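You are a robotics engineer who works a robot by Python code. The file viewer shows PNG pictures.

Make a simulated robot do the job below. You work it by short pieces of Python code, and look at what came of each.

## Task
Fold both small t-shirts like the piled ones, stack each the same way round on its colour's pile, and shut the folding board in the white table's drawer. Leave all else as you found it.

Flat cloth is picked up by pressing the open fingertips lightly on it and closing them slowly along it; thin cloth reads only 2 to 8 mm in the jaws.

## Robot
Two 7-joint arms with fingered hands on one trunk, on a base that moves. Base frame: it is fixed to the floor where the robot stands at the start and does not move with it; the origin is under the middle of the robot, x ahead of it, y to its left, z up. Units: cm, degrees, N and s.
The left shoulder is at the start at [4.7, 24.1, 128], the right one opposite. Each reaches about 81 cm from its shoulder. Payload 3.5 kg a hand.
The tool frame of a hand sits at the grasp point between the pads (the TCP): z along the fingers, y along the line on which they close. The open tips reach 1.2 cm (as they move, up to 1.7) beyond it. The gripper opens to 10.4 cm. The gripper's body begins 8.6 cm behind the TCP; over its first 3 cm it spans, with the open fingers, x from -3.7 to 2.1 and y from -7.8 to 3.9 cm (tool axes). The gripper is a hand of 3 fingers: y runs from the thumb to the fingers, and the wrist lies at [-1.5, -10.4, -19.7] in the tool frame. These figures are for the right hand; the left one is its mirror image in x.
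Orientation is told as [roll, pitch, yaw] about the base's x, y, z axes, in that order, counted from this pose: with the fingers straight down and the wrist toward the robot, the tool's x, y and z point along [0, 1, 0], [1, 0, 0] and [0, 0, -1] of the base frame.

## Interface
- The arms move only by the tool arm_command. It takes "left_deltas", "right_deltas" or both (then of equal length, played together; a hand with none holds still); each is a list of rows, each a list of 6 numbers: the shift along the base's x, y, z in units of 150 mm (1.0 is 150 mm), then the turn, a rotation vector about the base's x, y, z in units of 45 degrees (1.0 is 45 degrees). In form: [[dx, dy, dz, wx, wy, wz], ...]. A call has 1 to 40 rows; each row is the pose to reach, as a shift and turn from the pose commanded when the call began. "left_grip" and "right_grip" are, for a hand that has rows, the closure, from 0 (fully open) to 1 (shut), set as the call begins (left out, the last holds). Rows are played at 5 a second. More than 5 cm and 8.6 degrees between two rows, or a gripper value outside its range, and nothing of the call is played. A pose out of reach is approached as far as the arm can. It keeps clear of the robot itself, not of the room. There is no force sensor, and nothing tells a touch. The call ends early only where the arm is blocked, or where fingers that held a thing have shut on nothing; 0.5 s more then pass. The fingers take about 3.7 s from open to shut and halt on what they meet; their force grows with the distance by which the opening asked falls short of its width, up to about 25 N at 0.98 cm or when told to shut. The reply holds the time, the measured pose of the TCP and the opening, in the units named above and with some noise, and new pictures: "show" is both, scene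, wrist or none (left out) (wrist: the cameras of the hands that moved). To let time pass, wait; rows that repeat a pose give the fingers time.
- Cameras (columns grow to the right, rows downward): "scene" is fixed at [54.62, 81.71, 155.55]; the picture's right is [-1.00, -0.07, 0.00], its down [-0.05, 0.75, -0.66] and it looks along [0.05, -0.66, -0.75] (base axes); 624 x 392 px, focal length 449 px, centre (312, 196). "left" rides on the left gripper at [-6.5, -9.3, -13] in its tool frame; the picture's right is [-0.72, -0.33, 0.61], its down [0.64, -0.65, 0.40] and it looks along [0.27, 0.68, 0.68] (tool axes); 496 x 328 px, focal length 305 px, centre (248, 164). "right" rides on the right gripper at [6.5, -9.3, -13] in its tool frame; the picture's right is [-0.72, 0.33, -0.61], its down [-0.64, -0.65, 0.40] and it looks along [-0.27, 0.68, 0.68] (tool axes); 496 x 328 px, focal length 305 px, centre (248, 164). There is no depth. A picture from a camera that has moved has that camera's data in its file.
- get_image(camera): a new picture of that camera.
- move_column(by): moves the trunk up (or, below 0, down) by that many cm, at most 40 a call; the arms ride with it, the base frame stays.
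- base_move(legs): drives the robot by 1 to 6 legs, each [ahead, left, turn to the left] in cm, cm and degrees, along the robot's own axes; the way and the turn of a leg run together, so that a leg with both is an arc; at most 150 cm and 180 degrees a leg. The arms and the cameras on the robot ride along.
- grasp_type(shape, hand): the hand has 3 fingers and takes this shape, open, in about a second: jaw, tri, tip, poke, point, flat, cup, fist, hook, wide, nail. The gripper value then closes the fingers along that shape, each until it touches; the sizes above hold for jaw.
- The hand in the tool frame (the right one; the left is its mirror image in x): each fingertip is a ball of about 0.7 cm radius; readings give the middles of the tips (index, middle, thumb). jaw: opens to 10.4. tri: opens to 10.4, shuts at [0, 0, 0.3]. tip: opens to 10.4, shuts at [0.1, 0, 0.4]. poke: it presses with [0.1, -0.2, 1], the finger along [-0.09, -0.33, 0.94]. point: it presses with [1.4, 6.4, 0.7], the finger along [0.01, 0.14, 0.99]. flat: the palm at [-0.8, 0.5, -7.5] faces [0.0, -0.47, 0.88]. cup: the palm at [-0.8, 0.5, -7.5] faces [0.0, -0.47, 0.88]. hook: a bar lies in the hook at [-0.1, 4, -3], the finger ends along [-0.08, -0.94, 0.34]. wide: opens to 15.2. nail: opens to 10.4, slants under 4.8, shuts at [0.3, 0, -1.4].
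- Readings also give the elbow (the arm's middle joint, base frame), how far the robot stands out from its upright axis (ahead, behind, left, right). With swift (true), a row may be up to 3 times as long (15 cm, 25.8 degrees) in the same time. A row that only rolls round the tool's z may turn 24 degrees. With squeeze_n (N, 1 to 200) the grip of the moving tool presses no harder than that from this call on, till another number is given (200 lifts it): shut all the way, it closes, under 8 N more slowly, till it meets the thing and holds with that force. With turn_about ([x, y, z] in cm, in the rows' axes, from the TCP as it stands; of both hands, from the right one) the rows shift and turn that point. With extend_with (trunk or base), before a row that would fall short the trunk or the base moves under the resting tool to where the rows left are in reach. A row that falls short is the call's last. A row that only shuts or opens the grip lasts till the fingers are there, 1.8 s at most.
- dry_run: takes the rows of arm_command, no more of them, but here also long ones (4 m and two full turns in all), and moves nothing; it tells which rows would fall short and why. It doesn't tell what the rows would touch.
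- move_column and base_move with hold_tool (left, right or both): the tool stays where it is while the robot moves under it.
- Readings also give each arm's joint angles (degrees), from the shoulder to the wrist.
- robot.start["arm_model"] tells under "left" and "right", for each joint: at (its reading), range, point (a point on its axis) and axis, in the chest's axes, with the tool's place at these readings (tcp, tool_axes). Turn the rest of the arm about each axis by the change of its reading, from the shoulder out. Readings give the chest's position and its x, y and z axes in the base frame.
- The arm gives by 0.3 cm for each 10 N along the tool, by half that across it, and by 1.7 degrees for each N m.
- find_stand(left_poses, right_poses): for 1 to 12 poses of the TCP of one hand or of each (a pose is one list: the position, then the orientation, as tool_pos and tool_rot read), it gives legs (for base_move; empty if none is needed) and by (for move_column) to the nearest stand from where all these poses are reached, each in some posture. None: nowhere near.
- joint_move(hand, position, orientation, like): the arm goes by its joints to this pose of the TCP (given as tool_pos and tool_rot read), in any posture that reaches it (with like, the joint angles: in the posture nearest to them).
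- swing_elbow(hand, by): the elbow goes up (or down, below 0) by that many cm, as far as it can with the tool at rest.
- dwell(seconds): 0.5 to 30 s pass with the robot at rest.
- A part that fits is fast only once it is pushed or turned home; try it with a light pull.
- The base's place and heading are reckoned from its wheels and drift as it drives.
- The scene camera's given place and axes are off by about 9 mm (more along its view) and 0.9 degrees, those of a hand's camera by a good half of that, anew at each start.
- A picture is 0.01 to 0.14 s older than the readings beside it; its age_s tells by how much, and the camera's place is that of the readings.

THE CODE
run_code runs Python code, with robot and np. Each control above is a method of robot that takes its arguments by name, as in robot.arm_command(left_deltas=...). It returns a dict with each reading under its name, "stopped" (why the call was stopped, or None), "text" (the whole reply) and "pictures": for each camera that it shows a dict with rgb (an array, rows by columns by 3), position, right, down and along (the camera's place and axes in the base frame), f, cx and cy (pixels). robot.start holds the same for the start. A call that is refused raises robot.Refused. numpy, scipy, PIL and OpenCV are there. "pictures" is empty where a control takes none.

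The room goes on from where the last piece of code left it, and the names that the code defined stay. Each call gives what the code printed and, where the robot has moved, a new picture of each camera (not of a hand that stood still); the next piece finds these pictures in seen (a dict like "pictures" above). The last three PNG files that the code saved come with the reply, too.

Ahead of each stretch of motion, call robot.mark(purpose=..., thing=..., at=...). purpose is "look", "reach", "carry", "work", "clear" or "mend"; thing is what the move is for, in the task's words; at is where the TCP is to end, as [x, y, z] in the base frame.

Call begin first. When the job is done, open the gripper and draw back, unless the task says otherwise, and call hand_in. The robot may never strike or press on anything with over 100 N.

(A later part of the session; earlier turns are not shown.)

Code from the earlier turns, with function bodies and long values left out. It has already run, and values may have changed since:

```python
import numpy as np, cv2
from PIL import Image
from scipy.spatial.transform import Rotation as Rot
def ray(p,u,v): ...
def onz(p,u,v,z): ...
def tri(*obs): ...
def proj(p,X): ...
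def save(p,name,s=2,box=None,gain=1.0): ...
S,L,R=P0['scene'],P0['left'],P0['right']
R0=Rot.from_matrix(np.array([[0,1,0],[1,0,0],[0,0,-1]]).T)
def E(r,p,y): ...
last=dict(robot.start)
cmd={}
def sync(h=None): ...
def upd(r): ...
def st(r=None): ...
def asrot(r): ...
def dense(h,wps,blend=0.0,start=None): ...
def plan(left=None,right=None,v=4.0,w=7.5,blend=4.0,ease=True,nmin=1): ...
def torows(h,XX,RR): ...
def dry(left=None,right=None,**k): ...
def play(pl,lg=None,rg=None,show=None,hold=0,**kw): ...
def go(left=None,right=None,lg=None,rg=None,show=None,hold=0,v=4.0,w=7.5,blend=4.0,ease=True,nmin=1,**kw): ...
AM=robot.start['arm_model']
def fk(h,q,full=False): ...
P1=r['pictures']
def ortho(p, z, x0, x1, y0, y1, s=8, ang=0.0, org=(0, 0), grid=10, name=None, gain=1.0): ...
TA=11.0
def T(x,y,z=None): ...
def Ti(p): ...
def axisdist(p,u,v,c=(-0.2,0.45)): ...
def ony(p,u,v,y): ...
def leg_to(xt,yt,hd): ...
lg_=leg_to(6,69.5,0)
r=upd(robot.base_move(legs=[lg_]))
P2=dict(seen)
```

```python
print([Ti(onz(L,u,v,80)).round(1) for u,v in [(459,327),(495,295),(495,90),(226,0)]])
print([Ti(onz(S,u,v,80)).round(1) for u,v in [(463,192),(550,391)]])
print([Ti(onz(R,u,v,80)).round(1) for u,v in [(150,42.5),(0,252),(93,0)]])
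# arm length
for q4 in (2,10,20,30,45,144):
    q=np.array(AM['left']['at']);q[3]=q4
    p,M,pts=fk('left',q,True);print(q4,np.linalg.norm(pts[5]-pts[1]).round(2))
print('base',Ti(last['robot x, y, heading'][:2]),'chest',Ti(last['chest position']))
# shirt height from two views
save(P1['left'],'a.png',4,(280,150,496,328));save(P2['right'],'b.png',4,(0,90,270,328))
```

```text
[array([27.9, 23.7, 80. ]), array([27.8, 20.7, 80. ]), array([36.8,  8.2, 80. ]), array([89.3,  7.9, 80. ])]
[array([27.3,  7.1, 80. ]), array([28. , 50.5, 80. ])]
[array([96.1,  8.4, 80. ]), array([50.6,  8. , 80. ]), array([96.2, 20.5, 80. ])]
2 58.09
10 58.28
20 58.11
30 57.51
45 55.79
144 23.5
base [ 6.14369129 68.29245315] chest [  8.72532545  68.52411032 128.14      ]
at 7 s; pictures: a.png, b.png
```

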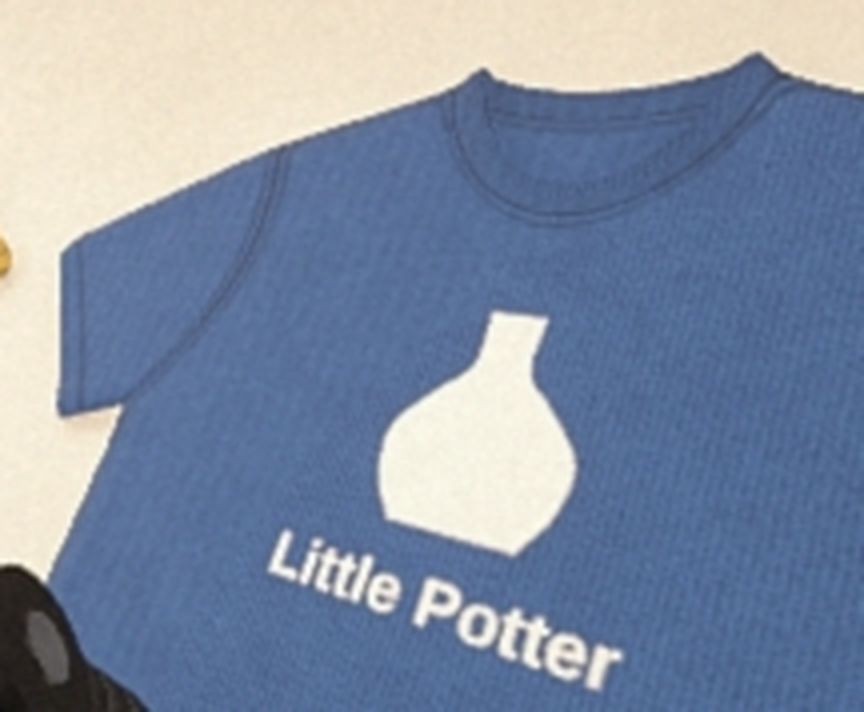

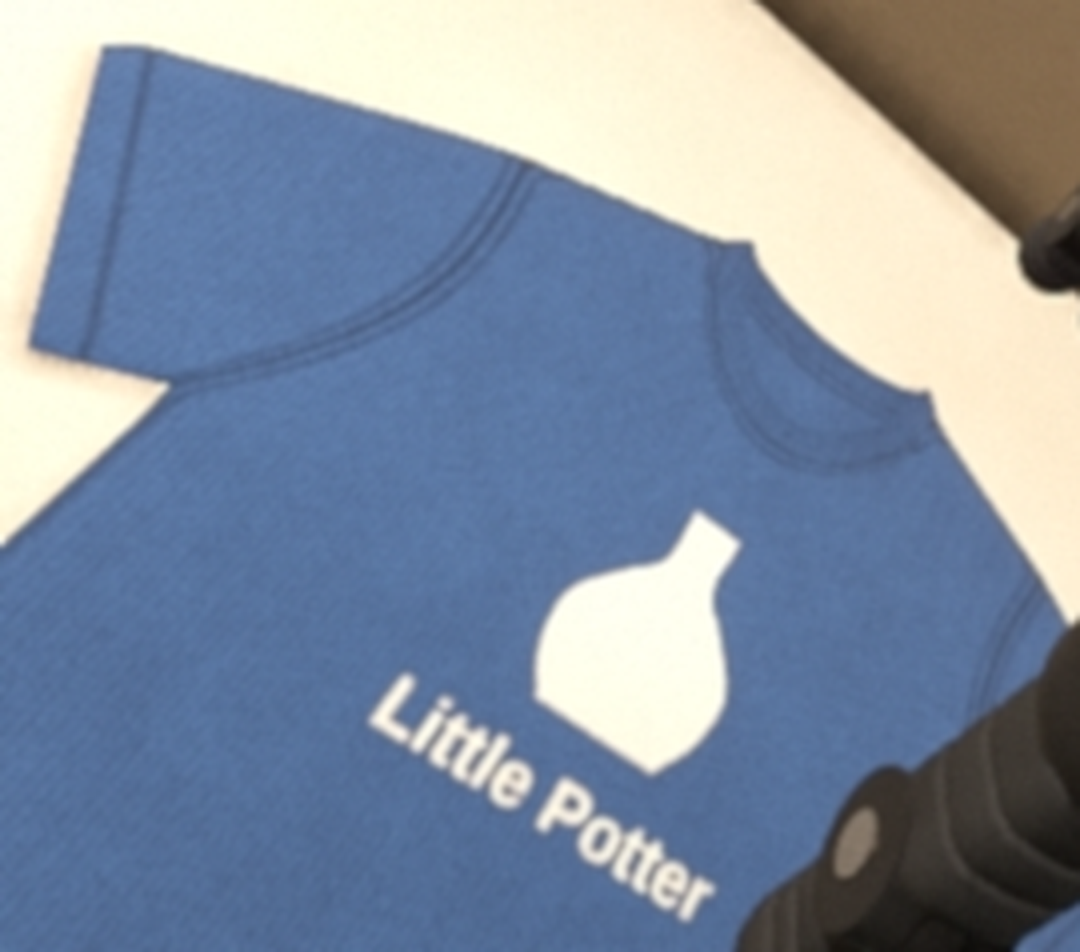

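```python
def W(x,y,z,yaw=0,pitch=0,roll=0): return (T(x,y,z),E(roll,pitch,yaw+TA))
def G(gap): return float(np.clip(1-gap/10.4,0,1))
def tips(h,r=None):
    r=r or last
    M=(E(*r[h+'_tool_rot'])*R0).as_matrix()
    return np.array([Ti(np.array(r[h+'_tool_pos'])+M@np.array(t)) for t in r[h+'_fingertips']]).round(2)
def stt():
    r=last
    print('t',r['clock'],'stopped:',r['stopped'],'base',Ti(r['robot x, y, heading'][:2]).round(1),round(r['robot x, y, heading'][2]-TA,1),'chest',Ti(r['chest position']).round(1))
    for h in ('left','right'):
        a=r[h+'_tool_rot'];print(' ',h,Ti(r[h+'_tool_pos']).round(2),[a[0],a[1],round(a[2]-TA,1)],'gap',r[h+'_finger_gap'],'q',r[h+'_joint angles'],'el',Ti(r[h+'_elbow']).round(0),'\n     tips',tips(h).tolist())
Lw=[W(70,83,110,0,-5)];Rw=[W(70,57,110,0,-5)]
r=dry(left=Lw,right=Rw)
if 'short' not in r['text']:
    robot.mark(purpose='reach',thing='blue t-shirt',at=list(T(77,83,81.5)))
    go(left=Lw,right=Rw,lg=G(4),rg=G(4),v=4.6,w=8);stt()
    r=upd(robot.move_column(by=-18));sync();stt();print(r['chest axes'],r['stands out'])
```

```text
every row is in reach
left fingertips at the last pose, as now bent (base frame): [[58.7, 95.3, 110.2], [58.5, 97.0, 110.1], [47.1, 93.7, 109.3]]
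right fingertips at the last pose, as now bent (base frame): [[63.4, 71.0, 110.2], [63.9, 69.3, 110.1], [52.1, 68.2, 109.3]]
t 10.8 stopped: None base [ 6.1 68.3] 0.0 chest [  8.7  68.5 128.2]
  left [ 69.99  82.98 110.02] [0.0, -5.1, 0.1] gap 4.0 q [66.4, 16.8, -41.0, 81.2, 25.4, -86.8, 35.4] el [ 38.  99. 116.] 
     tips [[72.63, 82.44, 109.88], [72.7, 84.07, 109.94], [67.2, 82.91, 109.47]]
  right [ 70.01  56.99 109.99] [0.0, -4.8, 0.1] gap 3.96 q [87.4, 23.6, -77.6, 78.6, 47.9, -73.4, 56.1] el [ 39.  35. 125.] 
     tips [[72.73, 57.58, 109.78], [72.78, 55.88, 109.78], [67.22, 57.03, 109.44]]
t 13.5 stopped: None base [ 6.1 68.3] 0.0 chest [ 14.1  68.5 110.2]
  left [69.96 82.99 92.15] [-0.1, -5.2, 0.1] gap 4.0 q [63.6, 11.9, -27.7, 97.9, 14.6, -99.6, 29.2] el [41. 97. 93.] 
     tips [[72.6, 82.45, 92.02], [72.67, 84.08, 92.07], [67.17, 82.91, 91.59]]
  right [70.   56.95 92.18] [-0.1, -4.9, 0.1] gap 3.96 q [74.2, 19.3, -46.5, 95.4, 27.2, -94.8, 45.5] el [43. 36. 97.] 
     tips [[72.72, 57.54, 91.97], [72.77, 55.84, 91.98], [67.21, 56.99, 91.63]]
[[0.9565, 0.1848, -0.2255], [-0.1897, 0.9818, 0.0], [0.2215, 0.0428, 0.9742]] [70.0, 24.0, 36.0, 39.0]
at 14 s; pictures: scene, right, left
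```

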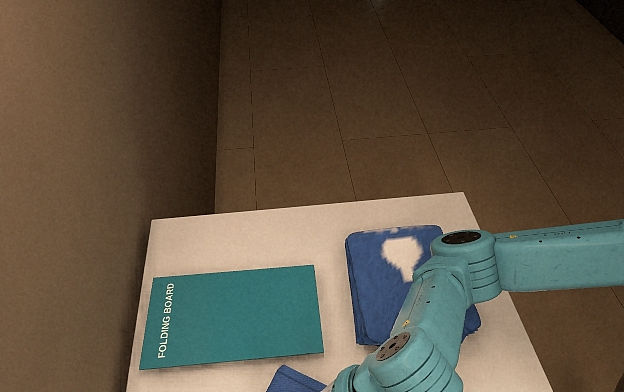

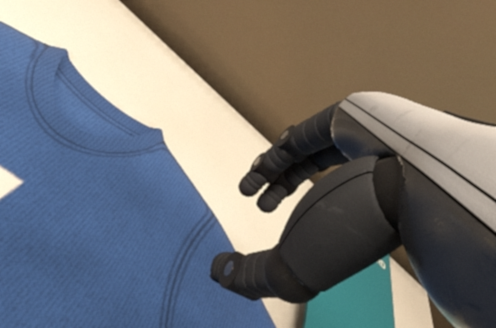

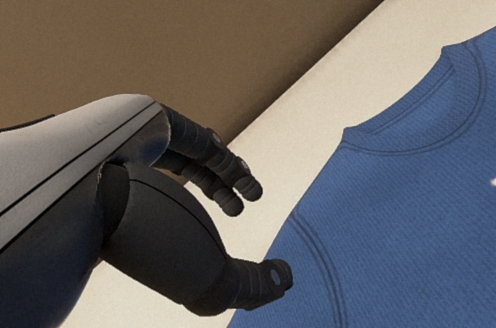

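```python
P3=dict(seen)
def trit(*o):
    x,e=tri(*o);return Ti(x).round(2),e
print(trit((P3['right'],66.5,50),(P3['left'],344,128)))
print(trit((P3['right'],162,130),(P3['left'],443,46)))
def pair(P,z,x0,x1,y0,y1,s=10,name='a.png',grid=5,gain=1.0,keys=('left','right')):
    im=np.hstack([ortho(P[k],z,x0,x1,y0,y1,s,ang=TA,grid=grid,gain=gain) for k in keys]);Image.fromarray(im).save(name)
pair(P3,80,60,100,45,95,14)
```

```text
(array([83.34, 75.33, 79.64]), [0.3, 0.3])
(array([83.03, 63.71, 79.96]), [0.34, 0.34])
at 14 s; pictures: a.png
```

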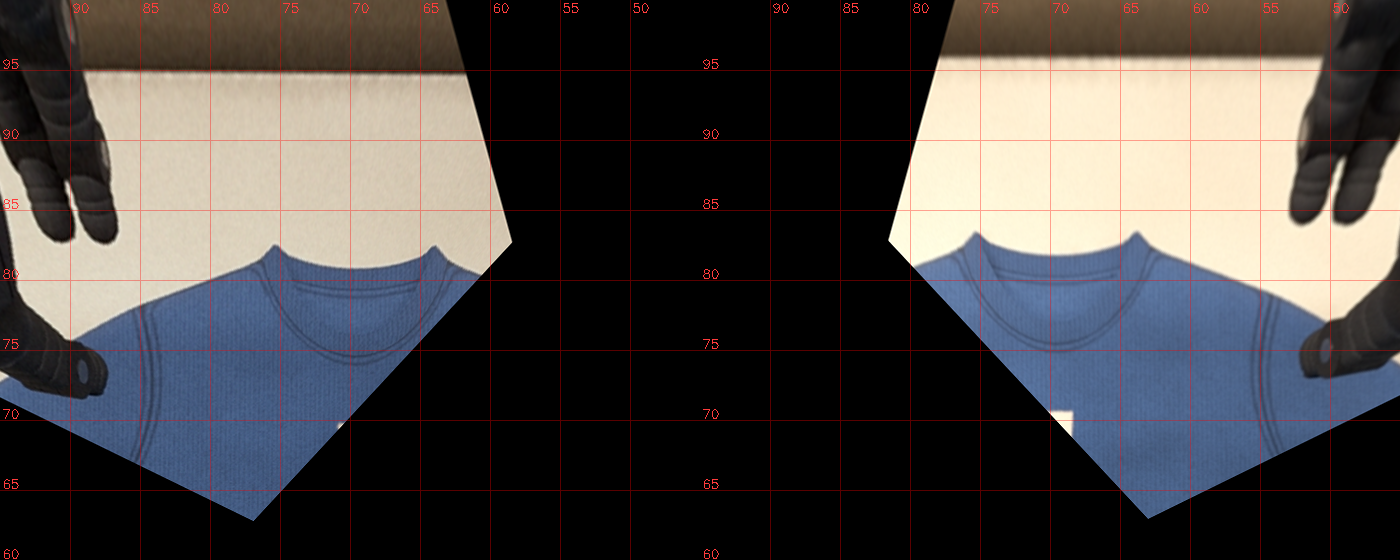

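```python
Lw=[W(76.6,82.5,85,0,0),W(76.6,82.5,81.0,0,0)];Rw=[W(76.6,56.5,85,0,0),W(76.6,56.5,81.0,0,0)]
r=dry(left=Lw,right=Rw)
if 'short' not in r['text']:
    go(left=Lw,right=Rw,v=[3,3,1.2],blend=3);stt();print(last['left_fingertips'],last['right_fingertips'])
```

```text
every row is in reach
left fingertips at the last pose, as now bent (base frame): [[62.3, 95.5, 80.5], [61.9, 97.2, 80.5], [56.7, 95.1, 80.6]]
right fingertips at the last pose, as now bent (base frame): [[66.9, 71.2, 80.4], [67.3, 69.5, 80.4], [61.7, 69.6, 80.5]]
t 15.4 stopped: None base [ 6.1 68.3] 0.0 chest [ 14.   68.5 110.2]
  left [76.66 82.45 81.28] [0.3, -0.2, 0.1] gap 4.04 q [67.7, 9.8, -36.8, 66.7, 18.3, -76.3, 29.3] el [42. 96. 94.] 
     tips [[79.28, 81.91, 80.92], [79.35, 83.54, 80.98], [73.83, 82.37, 80.97]]
  right [76.6  56.56 81.31] [-0.1, -0.5, 0.1] gap 4.0 q [72.6, 12.0, -48.8, 65.5, 25.3, -73.6, 37.3] el [43. 40. 96.] 
     tips [[79.29, 57.16, 80.89], [79.35, 55.46, 80.9], [73.77, 56.61, 80.98]]
[[-0.54, 2.62, 0.37], [1.09, 2.69, 0.32], [-0.07, -2.83, 0.3]] [[0.59, 2.69, 0.44], [-1.11, 2.74, 0.44], [0.05, -2.83, 0.31]]
at 15 s; pictures: scene, right, left
```

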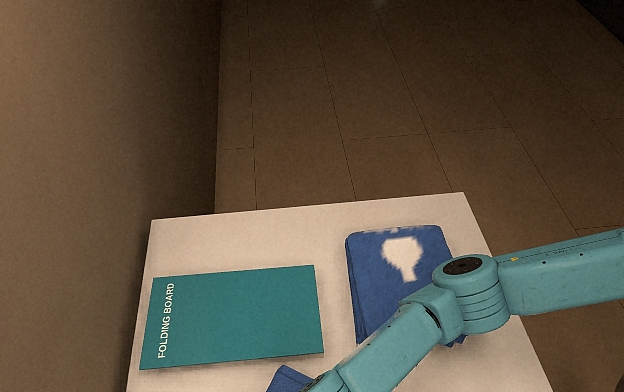

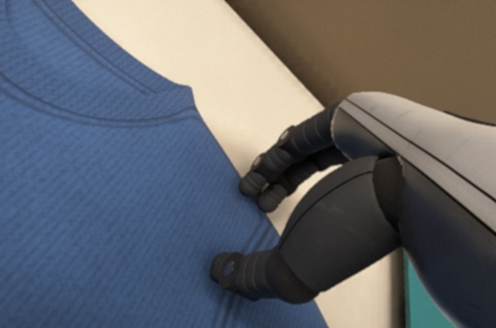

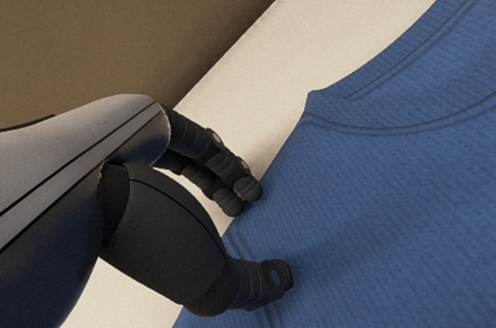

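```python
def stay(hs,n,**k):
    pl={h:(np.array([cmd[h][0]]*n),Rot.concatenate([cmd[h][1]]*n)) for h in hs}
    return play(pl,**k)
robot.mark(purpose='reach',thing='blue t-shirt',at=list(cmd['left'][0]))
stay(['left','right'],3,lg=1,rg=1);stt()
```

```text
t 18.3 stopped: None base [ 6.1 68.3] 0.0 chest [ 14.1  68.5 110.1]
  left [76.65 82.48 81.32] [0.2, -0.2, 0.1] gap 0.0 q [67.7, 9.8, -36.7, 66.8, 18.4, -76.4, 29.2] el [42. 96. 94.] 
     tips [[76.84, 81.77, 80.88], [76.41, 83.56, 80.99], [75.58, 82.36, 80.86]]
  right [76.59 56.7  81.31] [0.0, -0.5, 0.1] gap 0.0 q [72.6, 11.9, -48.8, 65.6, 25.4, -73.7, 37.4] el [43. 40. 96.] 
     tips [[76.67, 57.28, 80.97], [76.77, 55.49, 80.94], [75.34, 56.62, 81.02]]
at 18 s; pictures: scene, right, left
```

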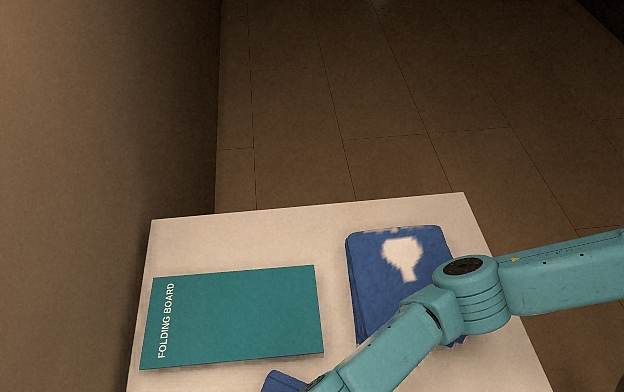

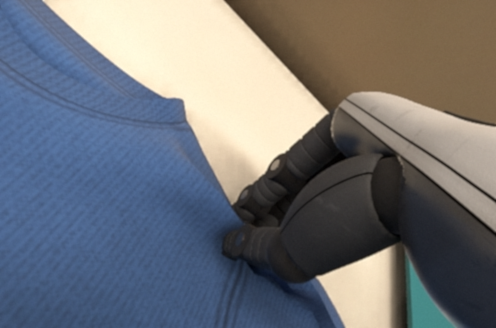

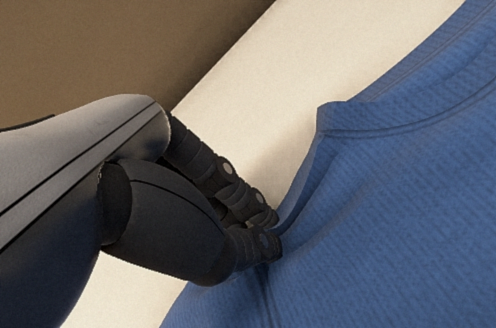

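```python
save(seen['left'],'b.png',5,(190,130,350,300),gain=1.5)
robot.mark(purpose='work',thing='blue t-shirt',at=list(T(75,82.5,94)))
go(left=[W(75,82.5,94,0,-5)],right=[W(75,56.5,94,0,-5)],v=2.5);stt()
```

```text
t 20.6 stopped: None base [ 6.1 68.3] 0.0 chest [ 14.2  68.5 110.1]
  left [75.06 82.47 93.94] [-0.1, -5.0, 0.1] gap 0.0 q [74.4, 11.7, -33.1, 81.7, 19.9, -92.2, 30.1] el [44. 97. 97.] 
     tips [[75.28, 81.76, 93.52], [74.84, 83.55, 93.59], [73.97, 82.42, 93.53]]
  right [75.   56.53 93.86] [-0.1, -5.1, 0.0] gap 0.0 q [80.3, 15.3, -45.7, 80.4, 28.1, -88.7, 39.4] el [ 44.  38. 100.] 
     tips [[75.11, 57.11, 93.53], [74.88, 55.23, 93.51], [73.84, 56.47, 93.44]]
at 21 s; pictures: scene, right, left, b.png
```

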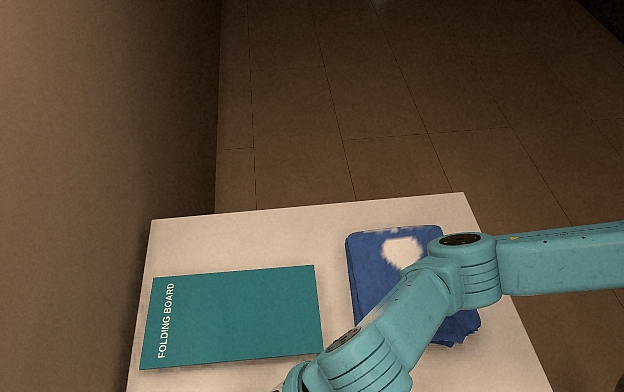

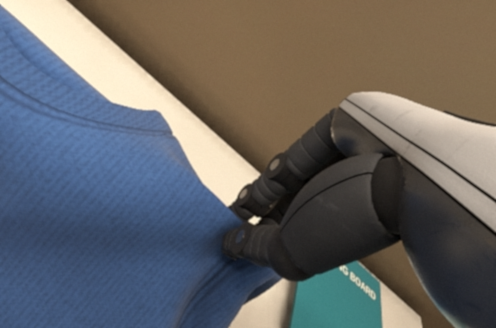

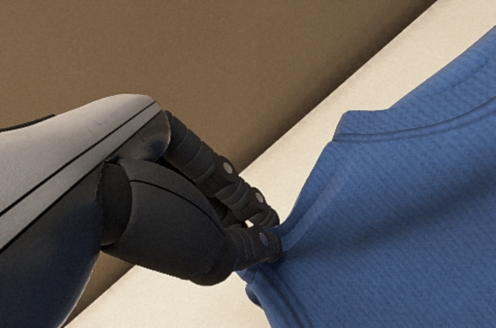

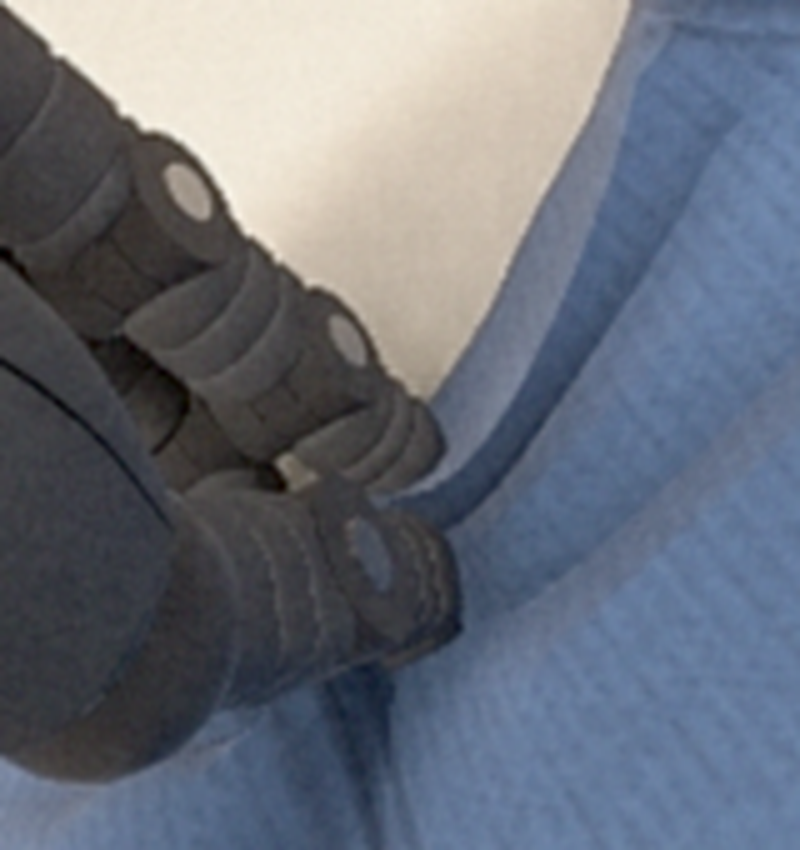

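```python
robot.mark(purpose='work',thing='blue t-shirt',at=list(T(78,82.5,125)))
r=upd(robot.move_column(by=18));sync();stt()
Lw=[W(78,82.5,125,0,-15)];Rw=[W(78,56.5,125,0,-15)]
r=dry(left=Lw,right=Rw)
if 'short' not in r['text']:
    go(left=Lw,right=Rw,v=3);stt()
```

```text
t 23.5 stopped: None base [ 6.1 68.3] 0.0 chest [  8.8  68.5 128.1]
  left [ 75.13  82.47 111.73] [0.3, -4.8, 0.1] gap 0.0 q [70.5, 2.4, -24.4, 60.5, 11.6, -82.4, 19.9] el [ 39.  93. 118.] 
     tips [[75.35, 81.76, 111.3], [74.91, 83.55, 111.39], [74.04, 82.42, 111.33]]
  right [ 75.11  56.58 111.65] [0.0, -5.0, 0.0] gap 0.0 q [72.4, 2.7, -30.7, 59.0, 15.3, -80.9, 24.6] el [ 40.  44. 119.] 
     tips [[75.21, 57.16, 111.32], [74.99, 55.28, 111.3], [73.94, 56.52, 111.24]]
every row is in reach
left fingertips at the last pose, as now bent (base frame): [[61.2, 95.2, 124.8], [60.4, 96.9, 124.8], [59.8, 95.6, 124.6]]
right fingertips at the last pose, as now bent (base frame): [[65.8, 70.9, 124.8], [65.9, 69.0, 124.9], [64.6, 70.1, 124.6]]
t 25.4 stopped: None base [ 6.1 68.3] 0.0 chest [  8.7  68.5 128.1]
  left [ 77.89  82.44 125.2 ] [-0.2, -15.2, -0.3] gap 0.0 q [84.7, 0.7, -22.3, 54.1, 11.4, -80.3, 17.7] el [ 41.  92. 126.] 
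     tips [[78.19, 81.73, 124.83], [77.75, 83.52, 124.81], [76.89, 82.4, 124.61]]
  right [ 77.9   56.46 125.15] [0.2, -15.0, -0.2] gap 0.0 q [86.9, 0.3, -28.3, 51.4, 14.5, -79.1, 22.1] el [ 41.  46. 127.] 
     tips [[78.18, 57.05, 124.84], [77.81, 55.23, 124.88], [76.98, 56.41, 124.57]]
at 25 s; pictures: scene, right, left
```

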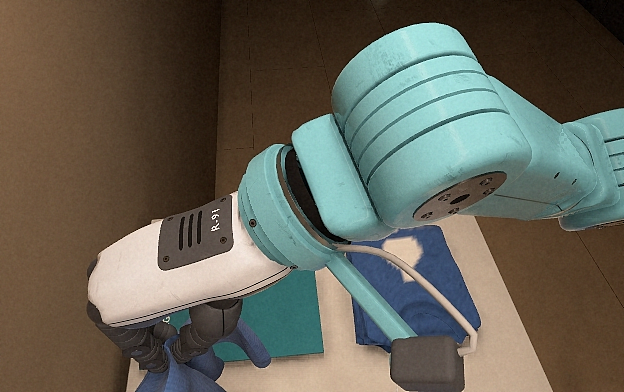

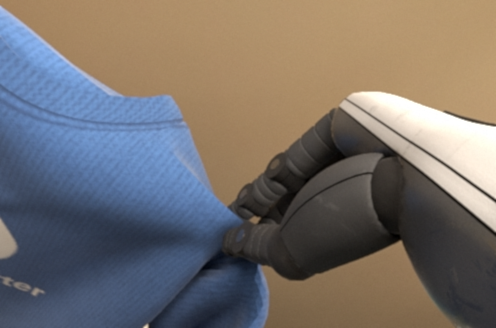

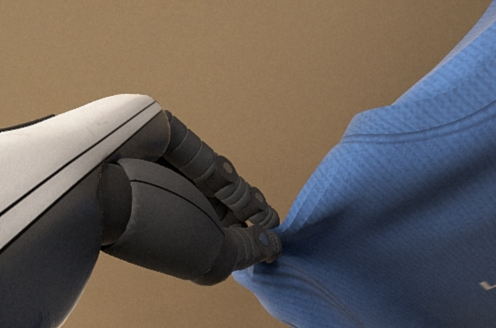

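```python
P4=dict(seen)
save(P4['scene'],'a.png',4,(80,270,340,392),gain=1.5)
save(P4['right'],'b.png',3,(0,150,330,328),gain=1.5)
def lay(yc,hw,x0,z0,x1,z1,p0,p1,yaw1,n=8):
    Lw=[];Rw=[]
    for i in range(1,n+1):
        u=i/n
        x=x0+(x1-x0)*u; z=z0+(z1-z0)*(u**1.15)
        p=p0+(p1-p0)*u;yw=yaw1*u
        Lw.append(W(x,yc+hw,z,-yw,p));Rw.append(W(x,yc-hw,z,yw,p))
    return Lw,Rw
for p1,y1 in ((0,0),(-15,0),(-15,15)):
    Lw,Rw=lay(69.5,13,78,125,36,83,-15,p1,y1);r=dry(left=Lw,right=Rw)
```

```text
every row is in reach
left fingertips at the last pose, as now bent (base frame): [[19.8, 87.2, 82.7], [19.1, 88.9, 82.8], [18.5, 87.5, 82.8]]
right fingertips at the last pose, as now bent (base frame): [[24.5, 62.9, 82.8], [24.5, 61.0, 82.9], [23.4, 62.0, 82.9]]
every row is in reach
left fingertips at the last pose, as now bent (base frame): [[19.9, 87.2, 82.8], [19.2, 88.9, 82.8], [18.6, 87.6, 82.6]]
right fingertips at the last pose, as now bent (base frame): [[24.6, 62.9, 82.8], [24.6, 61.0, 82.8], [23.5, 62.1, 82.6]]
every row is in reach
left fingertips at the last pose, as now bent (base frame): [[19.8, 87.1, 82.8], [19.5, 88.9, 82.8], [18.5, 87.8, 82.6]]
right fingertips at the last pose, as now bent (base frame): [[24.5, 62.9, 82.8], [24.9, 61.1, 82.8], [23.6, 61.8, 82.6]]
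at 29 s; pictures: scene, a.png, b.png
```

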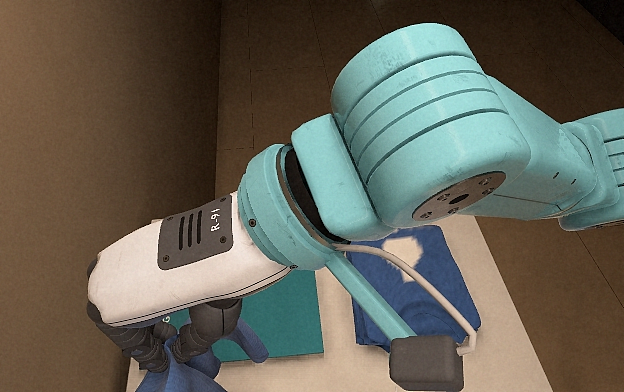

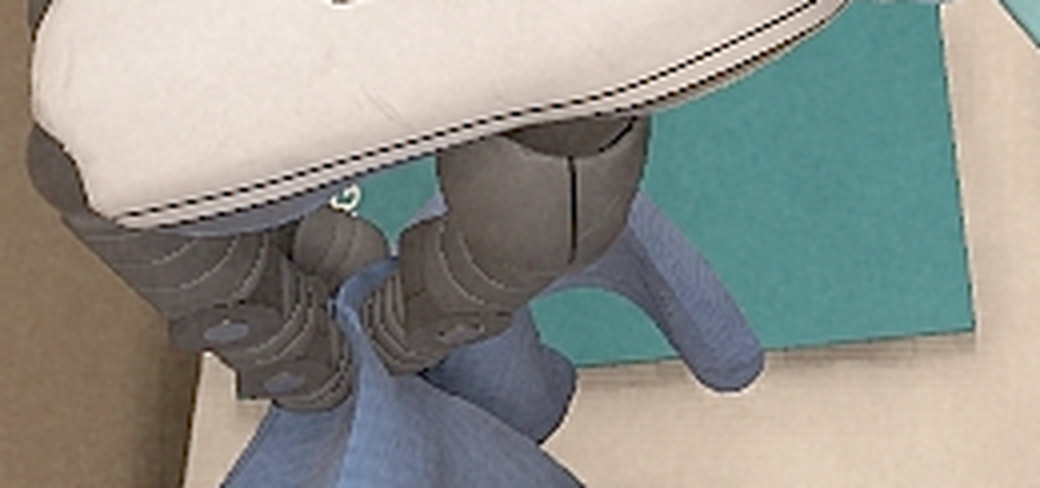

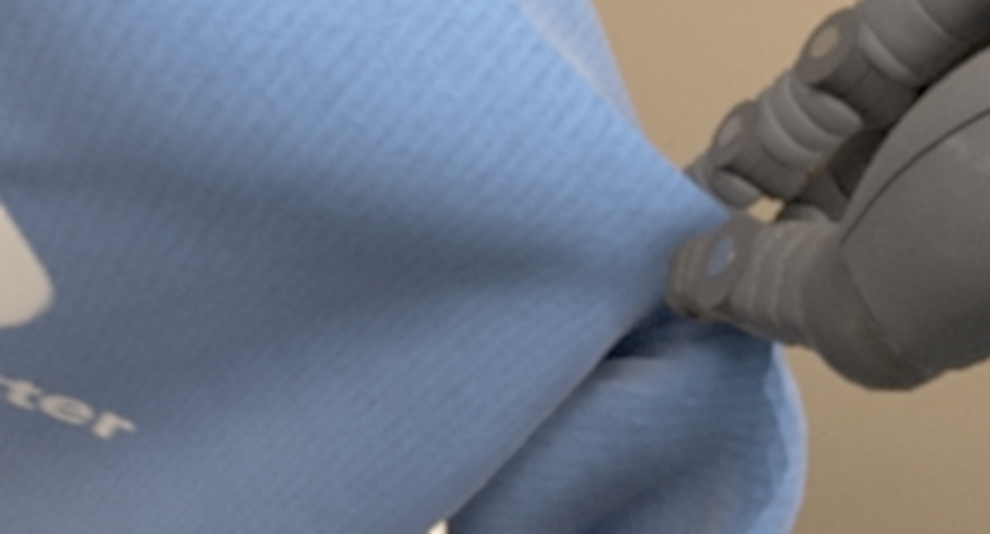

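```python
def both(x,yc,hw,z,yaw=0,pitch=0): return W(x,yc+hw,z,-yaw,pitch),W(x,yc-hw,z,yaw,pitch)
pts=[(80.5,123.3,-20),(69,113.5,-20),(57.5,103.5,-20),(46,93,-20),(38.5,85.5,-20),(35.5,82.2,-20)]
Lw,Rw=zip(*[both(x,69.5,13,z,0,p) for x,z,p in pts])
r=dry(left=list(Lw),right=list(Rw))
if 'short' not in r['text']:
    robot.mark(purpose='work',thing='blue t-shirt',at=list(Lw[-1][0]))
    go(left=list(Lw),right=list(Rw),v=2.6,blend=3);stt()
```

```text
every row is in reach
left fingertips at the last pose, as now bent (base frame): [[19.5, 87.1, 82.0], [18.7, 88.8, 82.0], [18.1, 87.5, 81.7]]
right fingertips at the last pose, as now bent (base frame): [[24.2, 62.8, 82.1], [24.1, 61.0, 82.0], [23.1, 62.0, 81.7]]
t 35.3 stopped: None base [ 6.1 68.3] 0.0 chest [  8.7  68.5 128.1]
  left [35.41 82.54 82.33] [0.1, -20.0, -0.4] gap 0.0 q [-15.8, 32.4, -49.2, 122.9, -49.9, -59.3, 73.7] el [  3. 107. 102.] 
     tips [[35.73, 81.83, 81.98], [35.24, 83.71, 81.93], [34.57, 82.51, 81.72]]
  right [35.37 56.5  82.34] [0.1, -20.0, -0.2] gap 0.0 q [-8.4, 32.3, -58.6, 121.5, -50.1, -66.5, 77.4] el [  6.  30. 102.] 
     tips [[35.67, 57.09, 82.05], [35.42, 55.3, 82.01], [34.5, 56.44, 81.68]]
at 35 s; pictures: scene, right, left
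```

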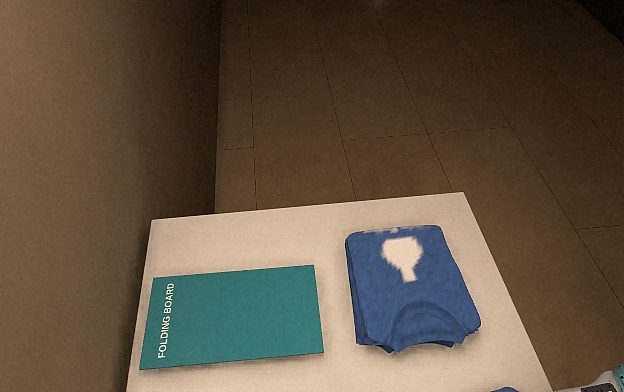

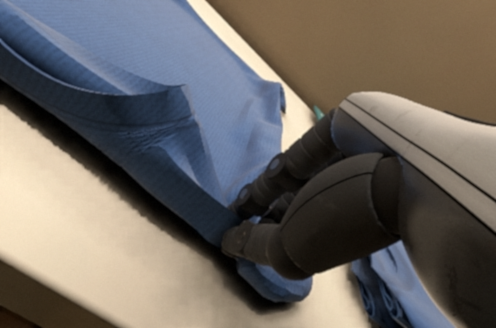

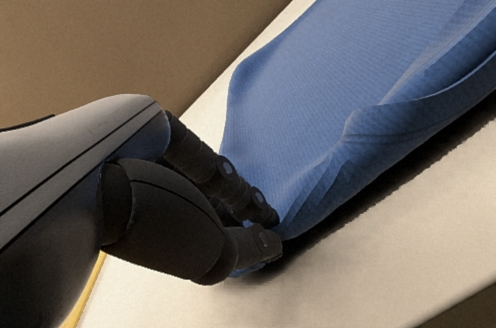

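```python
P5=dict(seen)
save(P5['left'],'a.png',3,(196,0,496,300),gain=1.4);save(P5['right'],'b.png',3,(0,0,400,328),gain=1.4)
print(trit((P5['right'],186,86),(P5['left'],495,45)))
pair(P5,80.2,20,100,35,105,9,'c.png')
```

```text
(array([39.38, 65.18, 81.64]), [3.03, 3.03])
at 35 s; pictures: a.png, b.png, c.png
```

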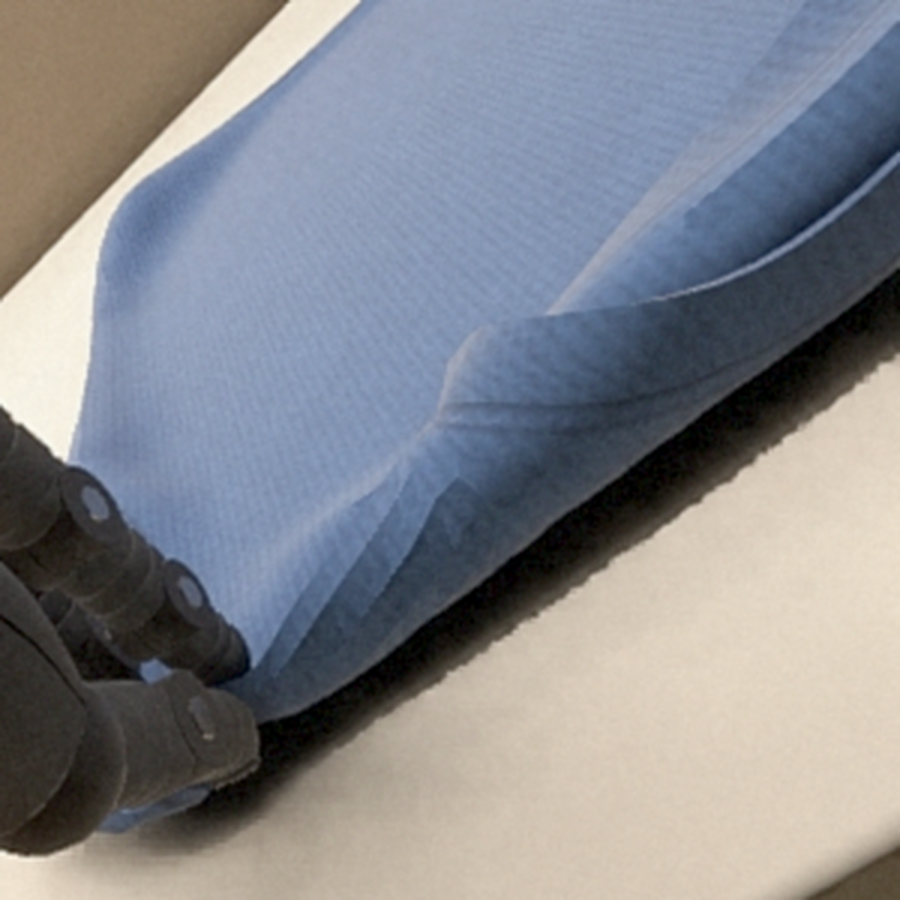

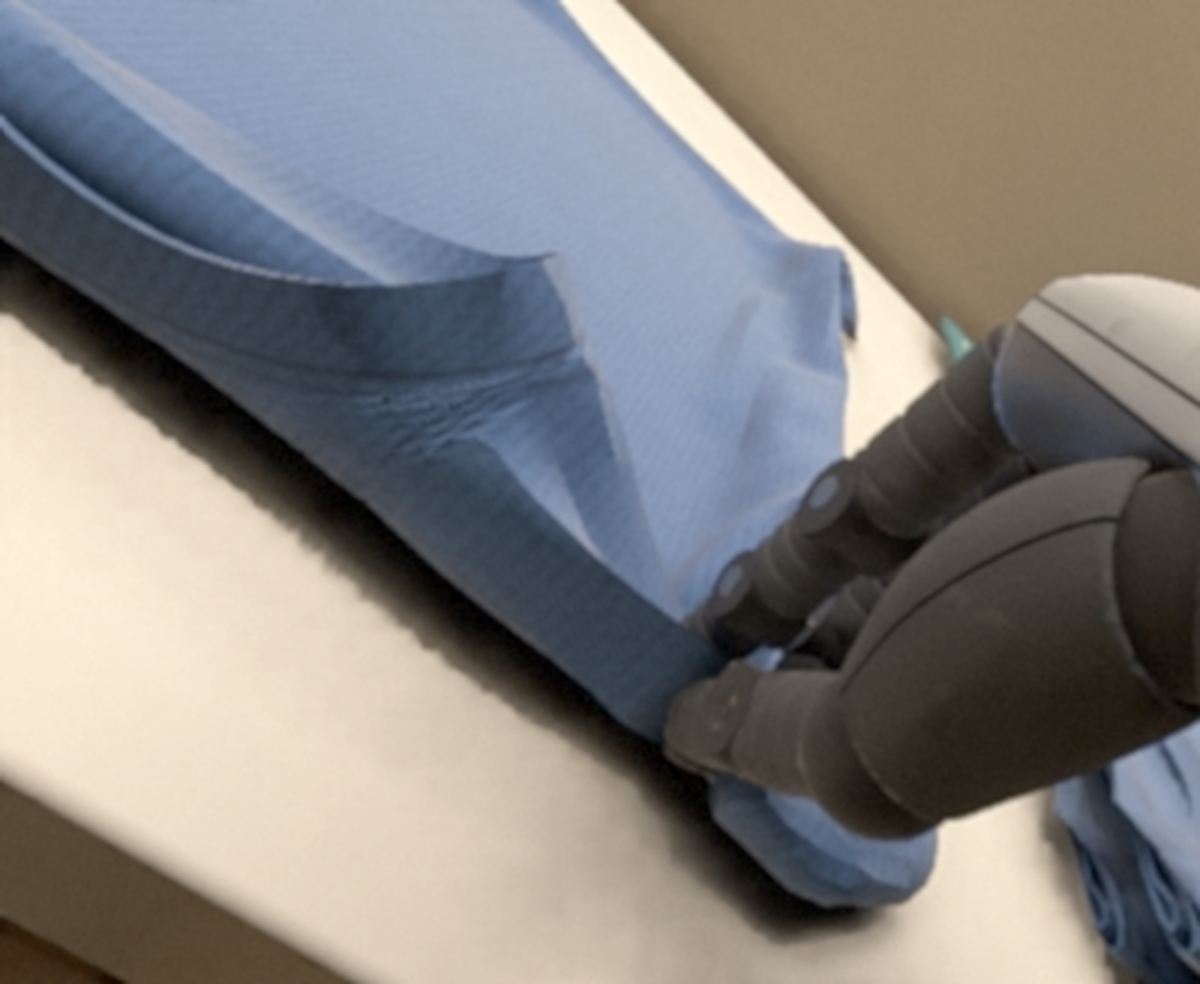

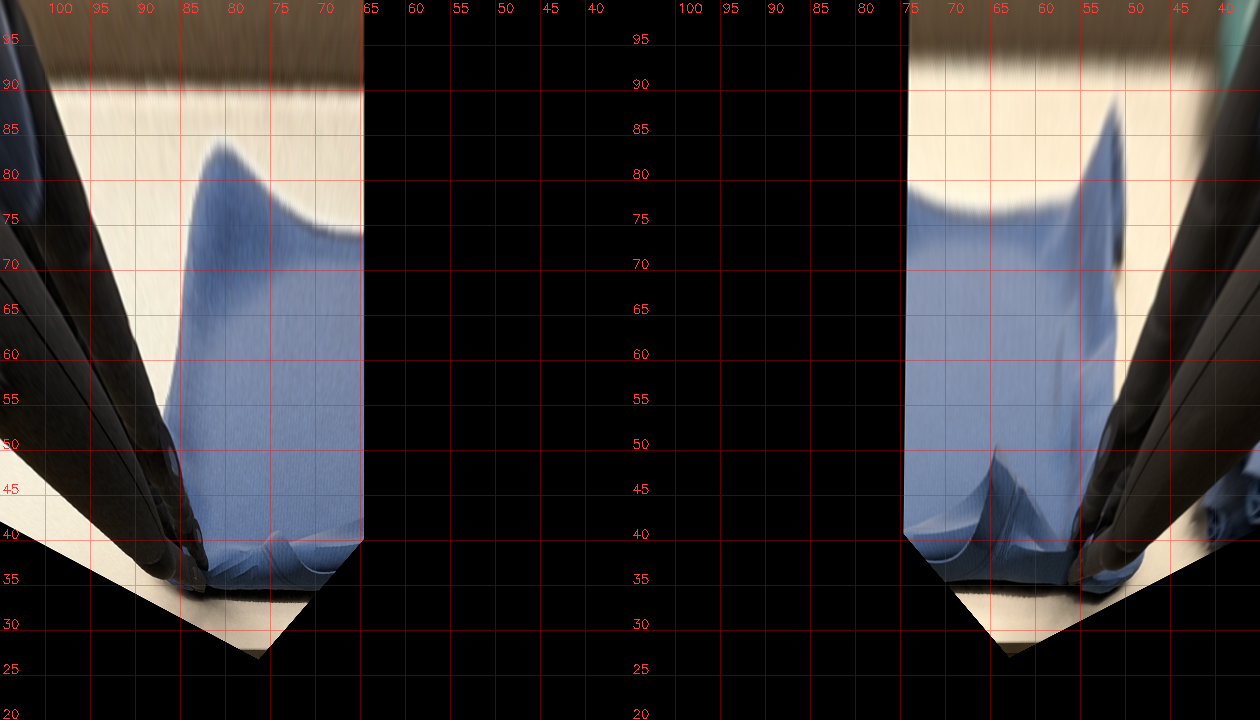

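```python
a=both(34.8,69.5,13,83,0,-20);b=both(34.5,69.5,13,91,0,-12);c=both(44,69.5,15,110,0,20)
r=dry(left=[a[0],b[0],c[0]],right=[a[1],b[1],c[1]])
if 'short' not in r['text']:
    robot.mark(purpose='clear',thing='blue t-shirt',at=list(c[0][0]))
    stay(['left','right'],1,lg=G(4),rg=G(4))
    go(left=[a[0],b[0],c[0]],right=[a[1],b[1],c[1]],v=[2,3,4.5,4.5]);stt()
```

```text
left hand would fall short: row 3, 4, 5, 6, 7, 8, 9, 10 (row 3: the arm would meet the robot's body; short by 0.6 cm and 0.0 degrees; another posture of the arm reaches the last pose; with extend_with the robot looks for a place from which the rows are in reach)
right hand would fall short: row 3, 4, 5, 6, 7, 8, 9, 10 (row 3: the arm would meet the robot's body; short by 4.1 cm and 3.0 degrees; another posture of the arm reaches the last pose; with extend_with the robot looks for a place from which the rows are in reach)
left fingertips at the last pose, as now bent (base frame): [[27.2, 90.7, 109.7], [26.4, 92.4, 110.0], [26.0, 91.0, 110.2]]
right fingertips at the last pose, as now bent (base frame): [[32.6, 62.4, 109.7], [32.7, 60.6, 109.9], [31.6, 61.6, 110.3]]
at 35 s; pictures: scene
```

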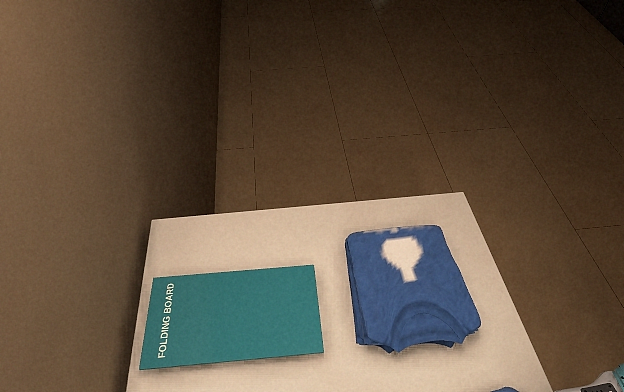

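```python
b=both(35.5,69.5,13.5,89,5,0);c=both(48,69.5,16,110,0,20)
r=dry(left=[b[0],c[0]],right=[b[1],c[1]])
if 'short' not in r['text']:
    robot.mark(purpose='clear',thing='blue t-shirt',at=list(c[0][0]))
    stay(['left','right'],1,lg=G(4),rg=G(4))
    go(left=[b[0],c[0]],right=[b[1],c[1]],v=[2,3,4.5,4.5]);stt()
    P6=dict(seen)
```

```text
every row is in reach
left fingertips at the last pose, as now bent (base frame): [[30.9, 92.4, 109.7], [30.1, 94.2, 110.0], [29.7, 92.8, 110.2]]
right fingertips at the last pose, as now bent (base frame): [[36.8, 62.2, 109.7], [36.8, 60.4, 109.9], [35.7, 61.4, 110.3]]
t 39.4 stopped: None base [ 6.1 68.3] 0.0 chest [  8.7  68.5 128.1]
  left [ 47.92  85.52 110.19] [-0.3, 19.9, -0.2] gap 4.08 q [67.9, 37.2, -48.6, 118.2, 63.9, -113.7, 62.9] el [ 34. 109. 118.] 
     tips [[50.29, 84.87, 108.9], [50.28, 86.6, 108.9], [45.23, 85.54, 110.82]]
  right [ 47.87  53.44 110.19] [0.2, 20.2, 0.1] gap 4.12 q [70.0, 34.3, -51.5, 117.0, 64.0, -113.7, 65.6] el [ 35.  29. 119.] 
     tips [[50.24, 54.01, 108.83], [50.26, 52.35, 108.82], [45.09, 53.43, 110.86]]
at 39 s; pictures: scene, right, left
```

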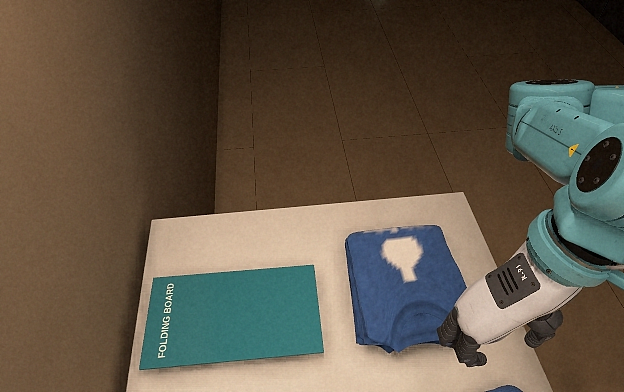

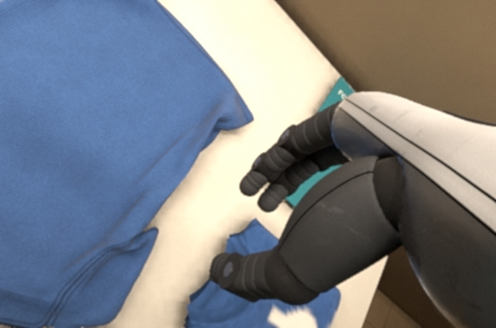

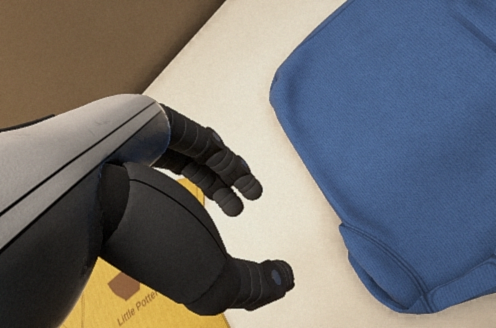

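```python
pair(P6,80.5,22,90,42,98,13,'a.png',gain=1.3)
save(P6['left'],'b.png',5,(300,190,496,328),gain=1.6);save(P6['right'],'c.png',4,(0,90,280,328),gain=1.4)
```

```text
at 39 s; pictures: a.png, b.png, c.png
```

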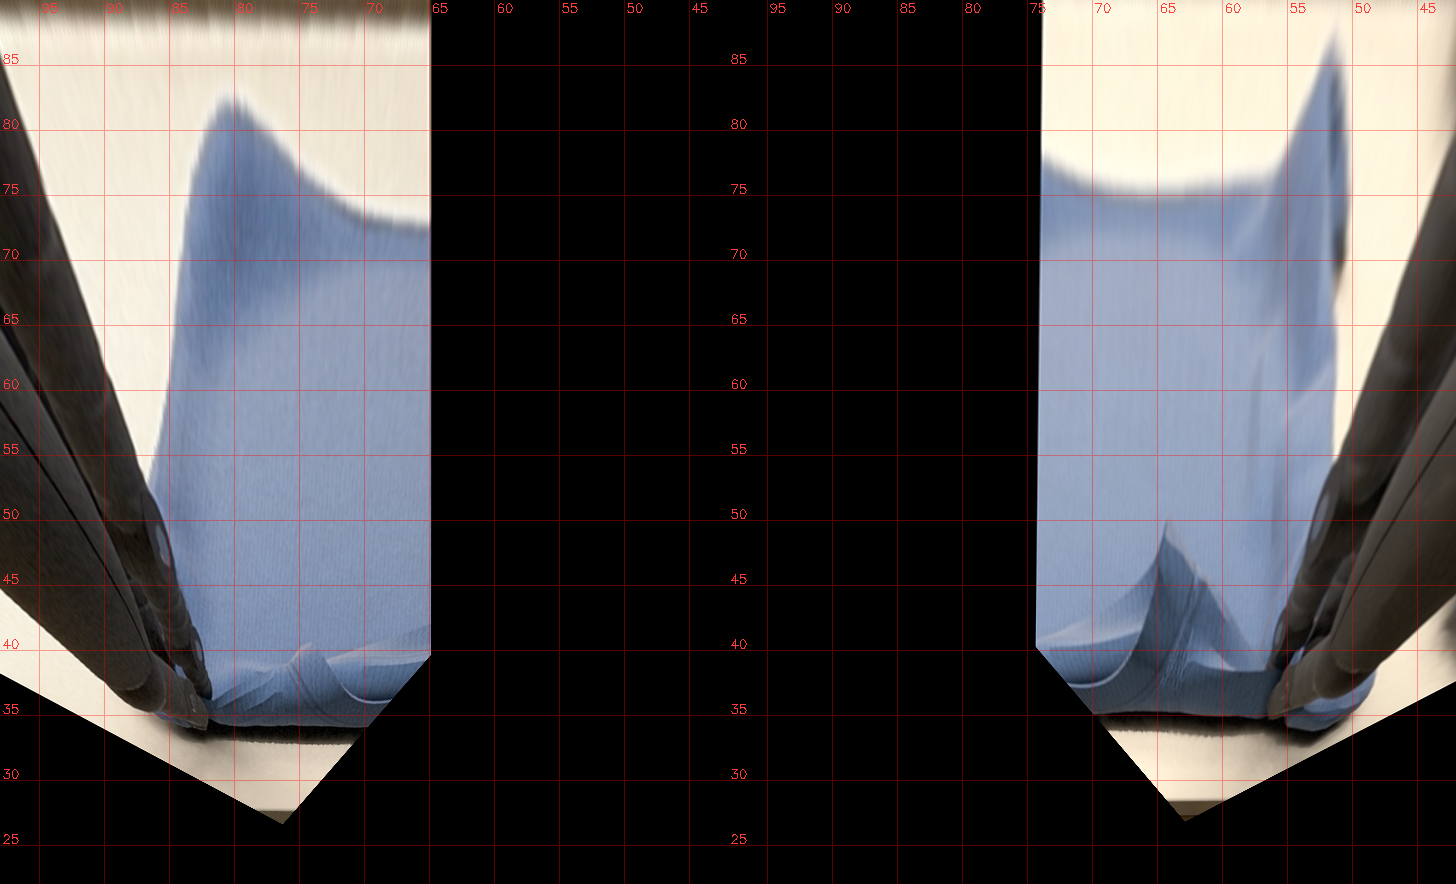

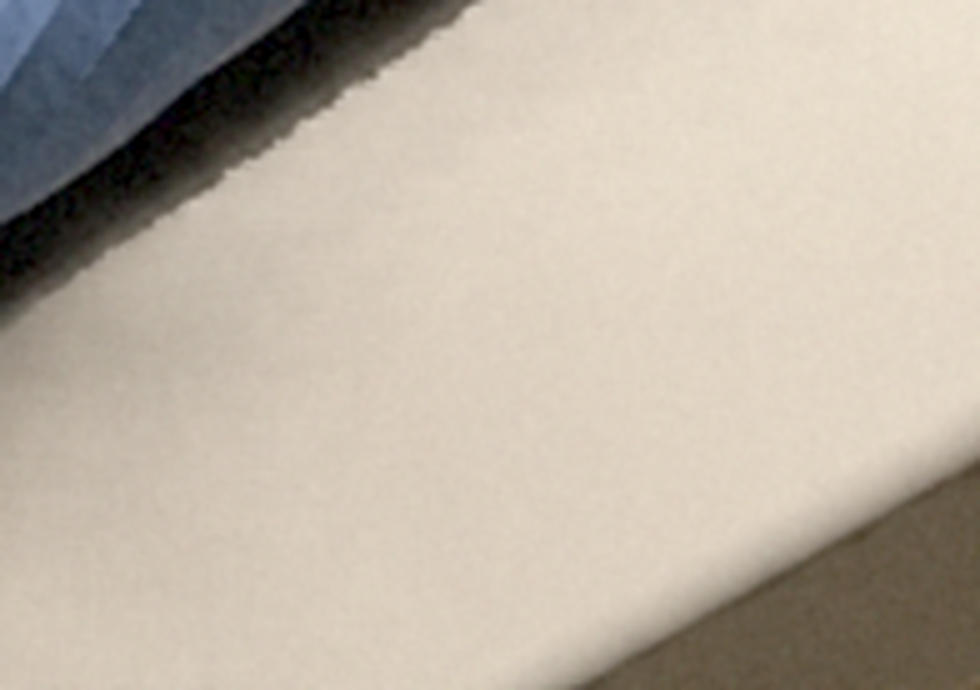

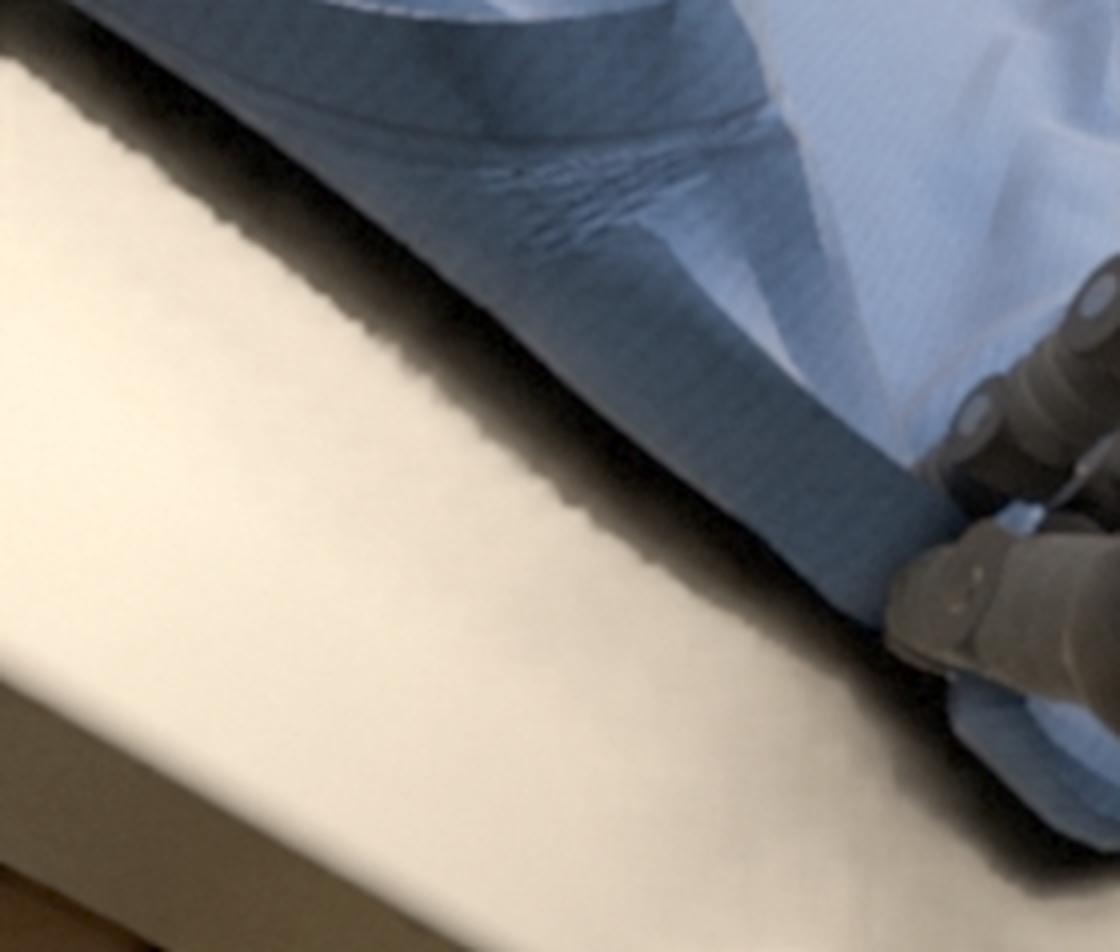

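```python
def snap(*ks): return {k:robot.get_image(camera=k)['pictures'][k] for k in (ks or ('left','right'))}
P6=snap('left','right','scene')
pair(P6,80.5,22,90,42,98,13,'a.png',gain=1.3)
save(P6['left'],'b.png',5,(300,190,496,328),gain=1.6);save(P6['right'],'c.png',4,(0,90,280,328),gain=1.4)
```

```text
at 39 s; pictures: a.png, b.png, c.png
```

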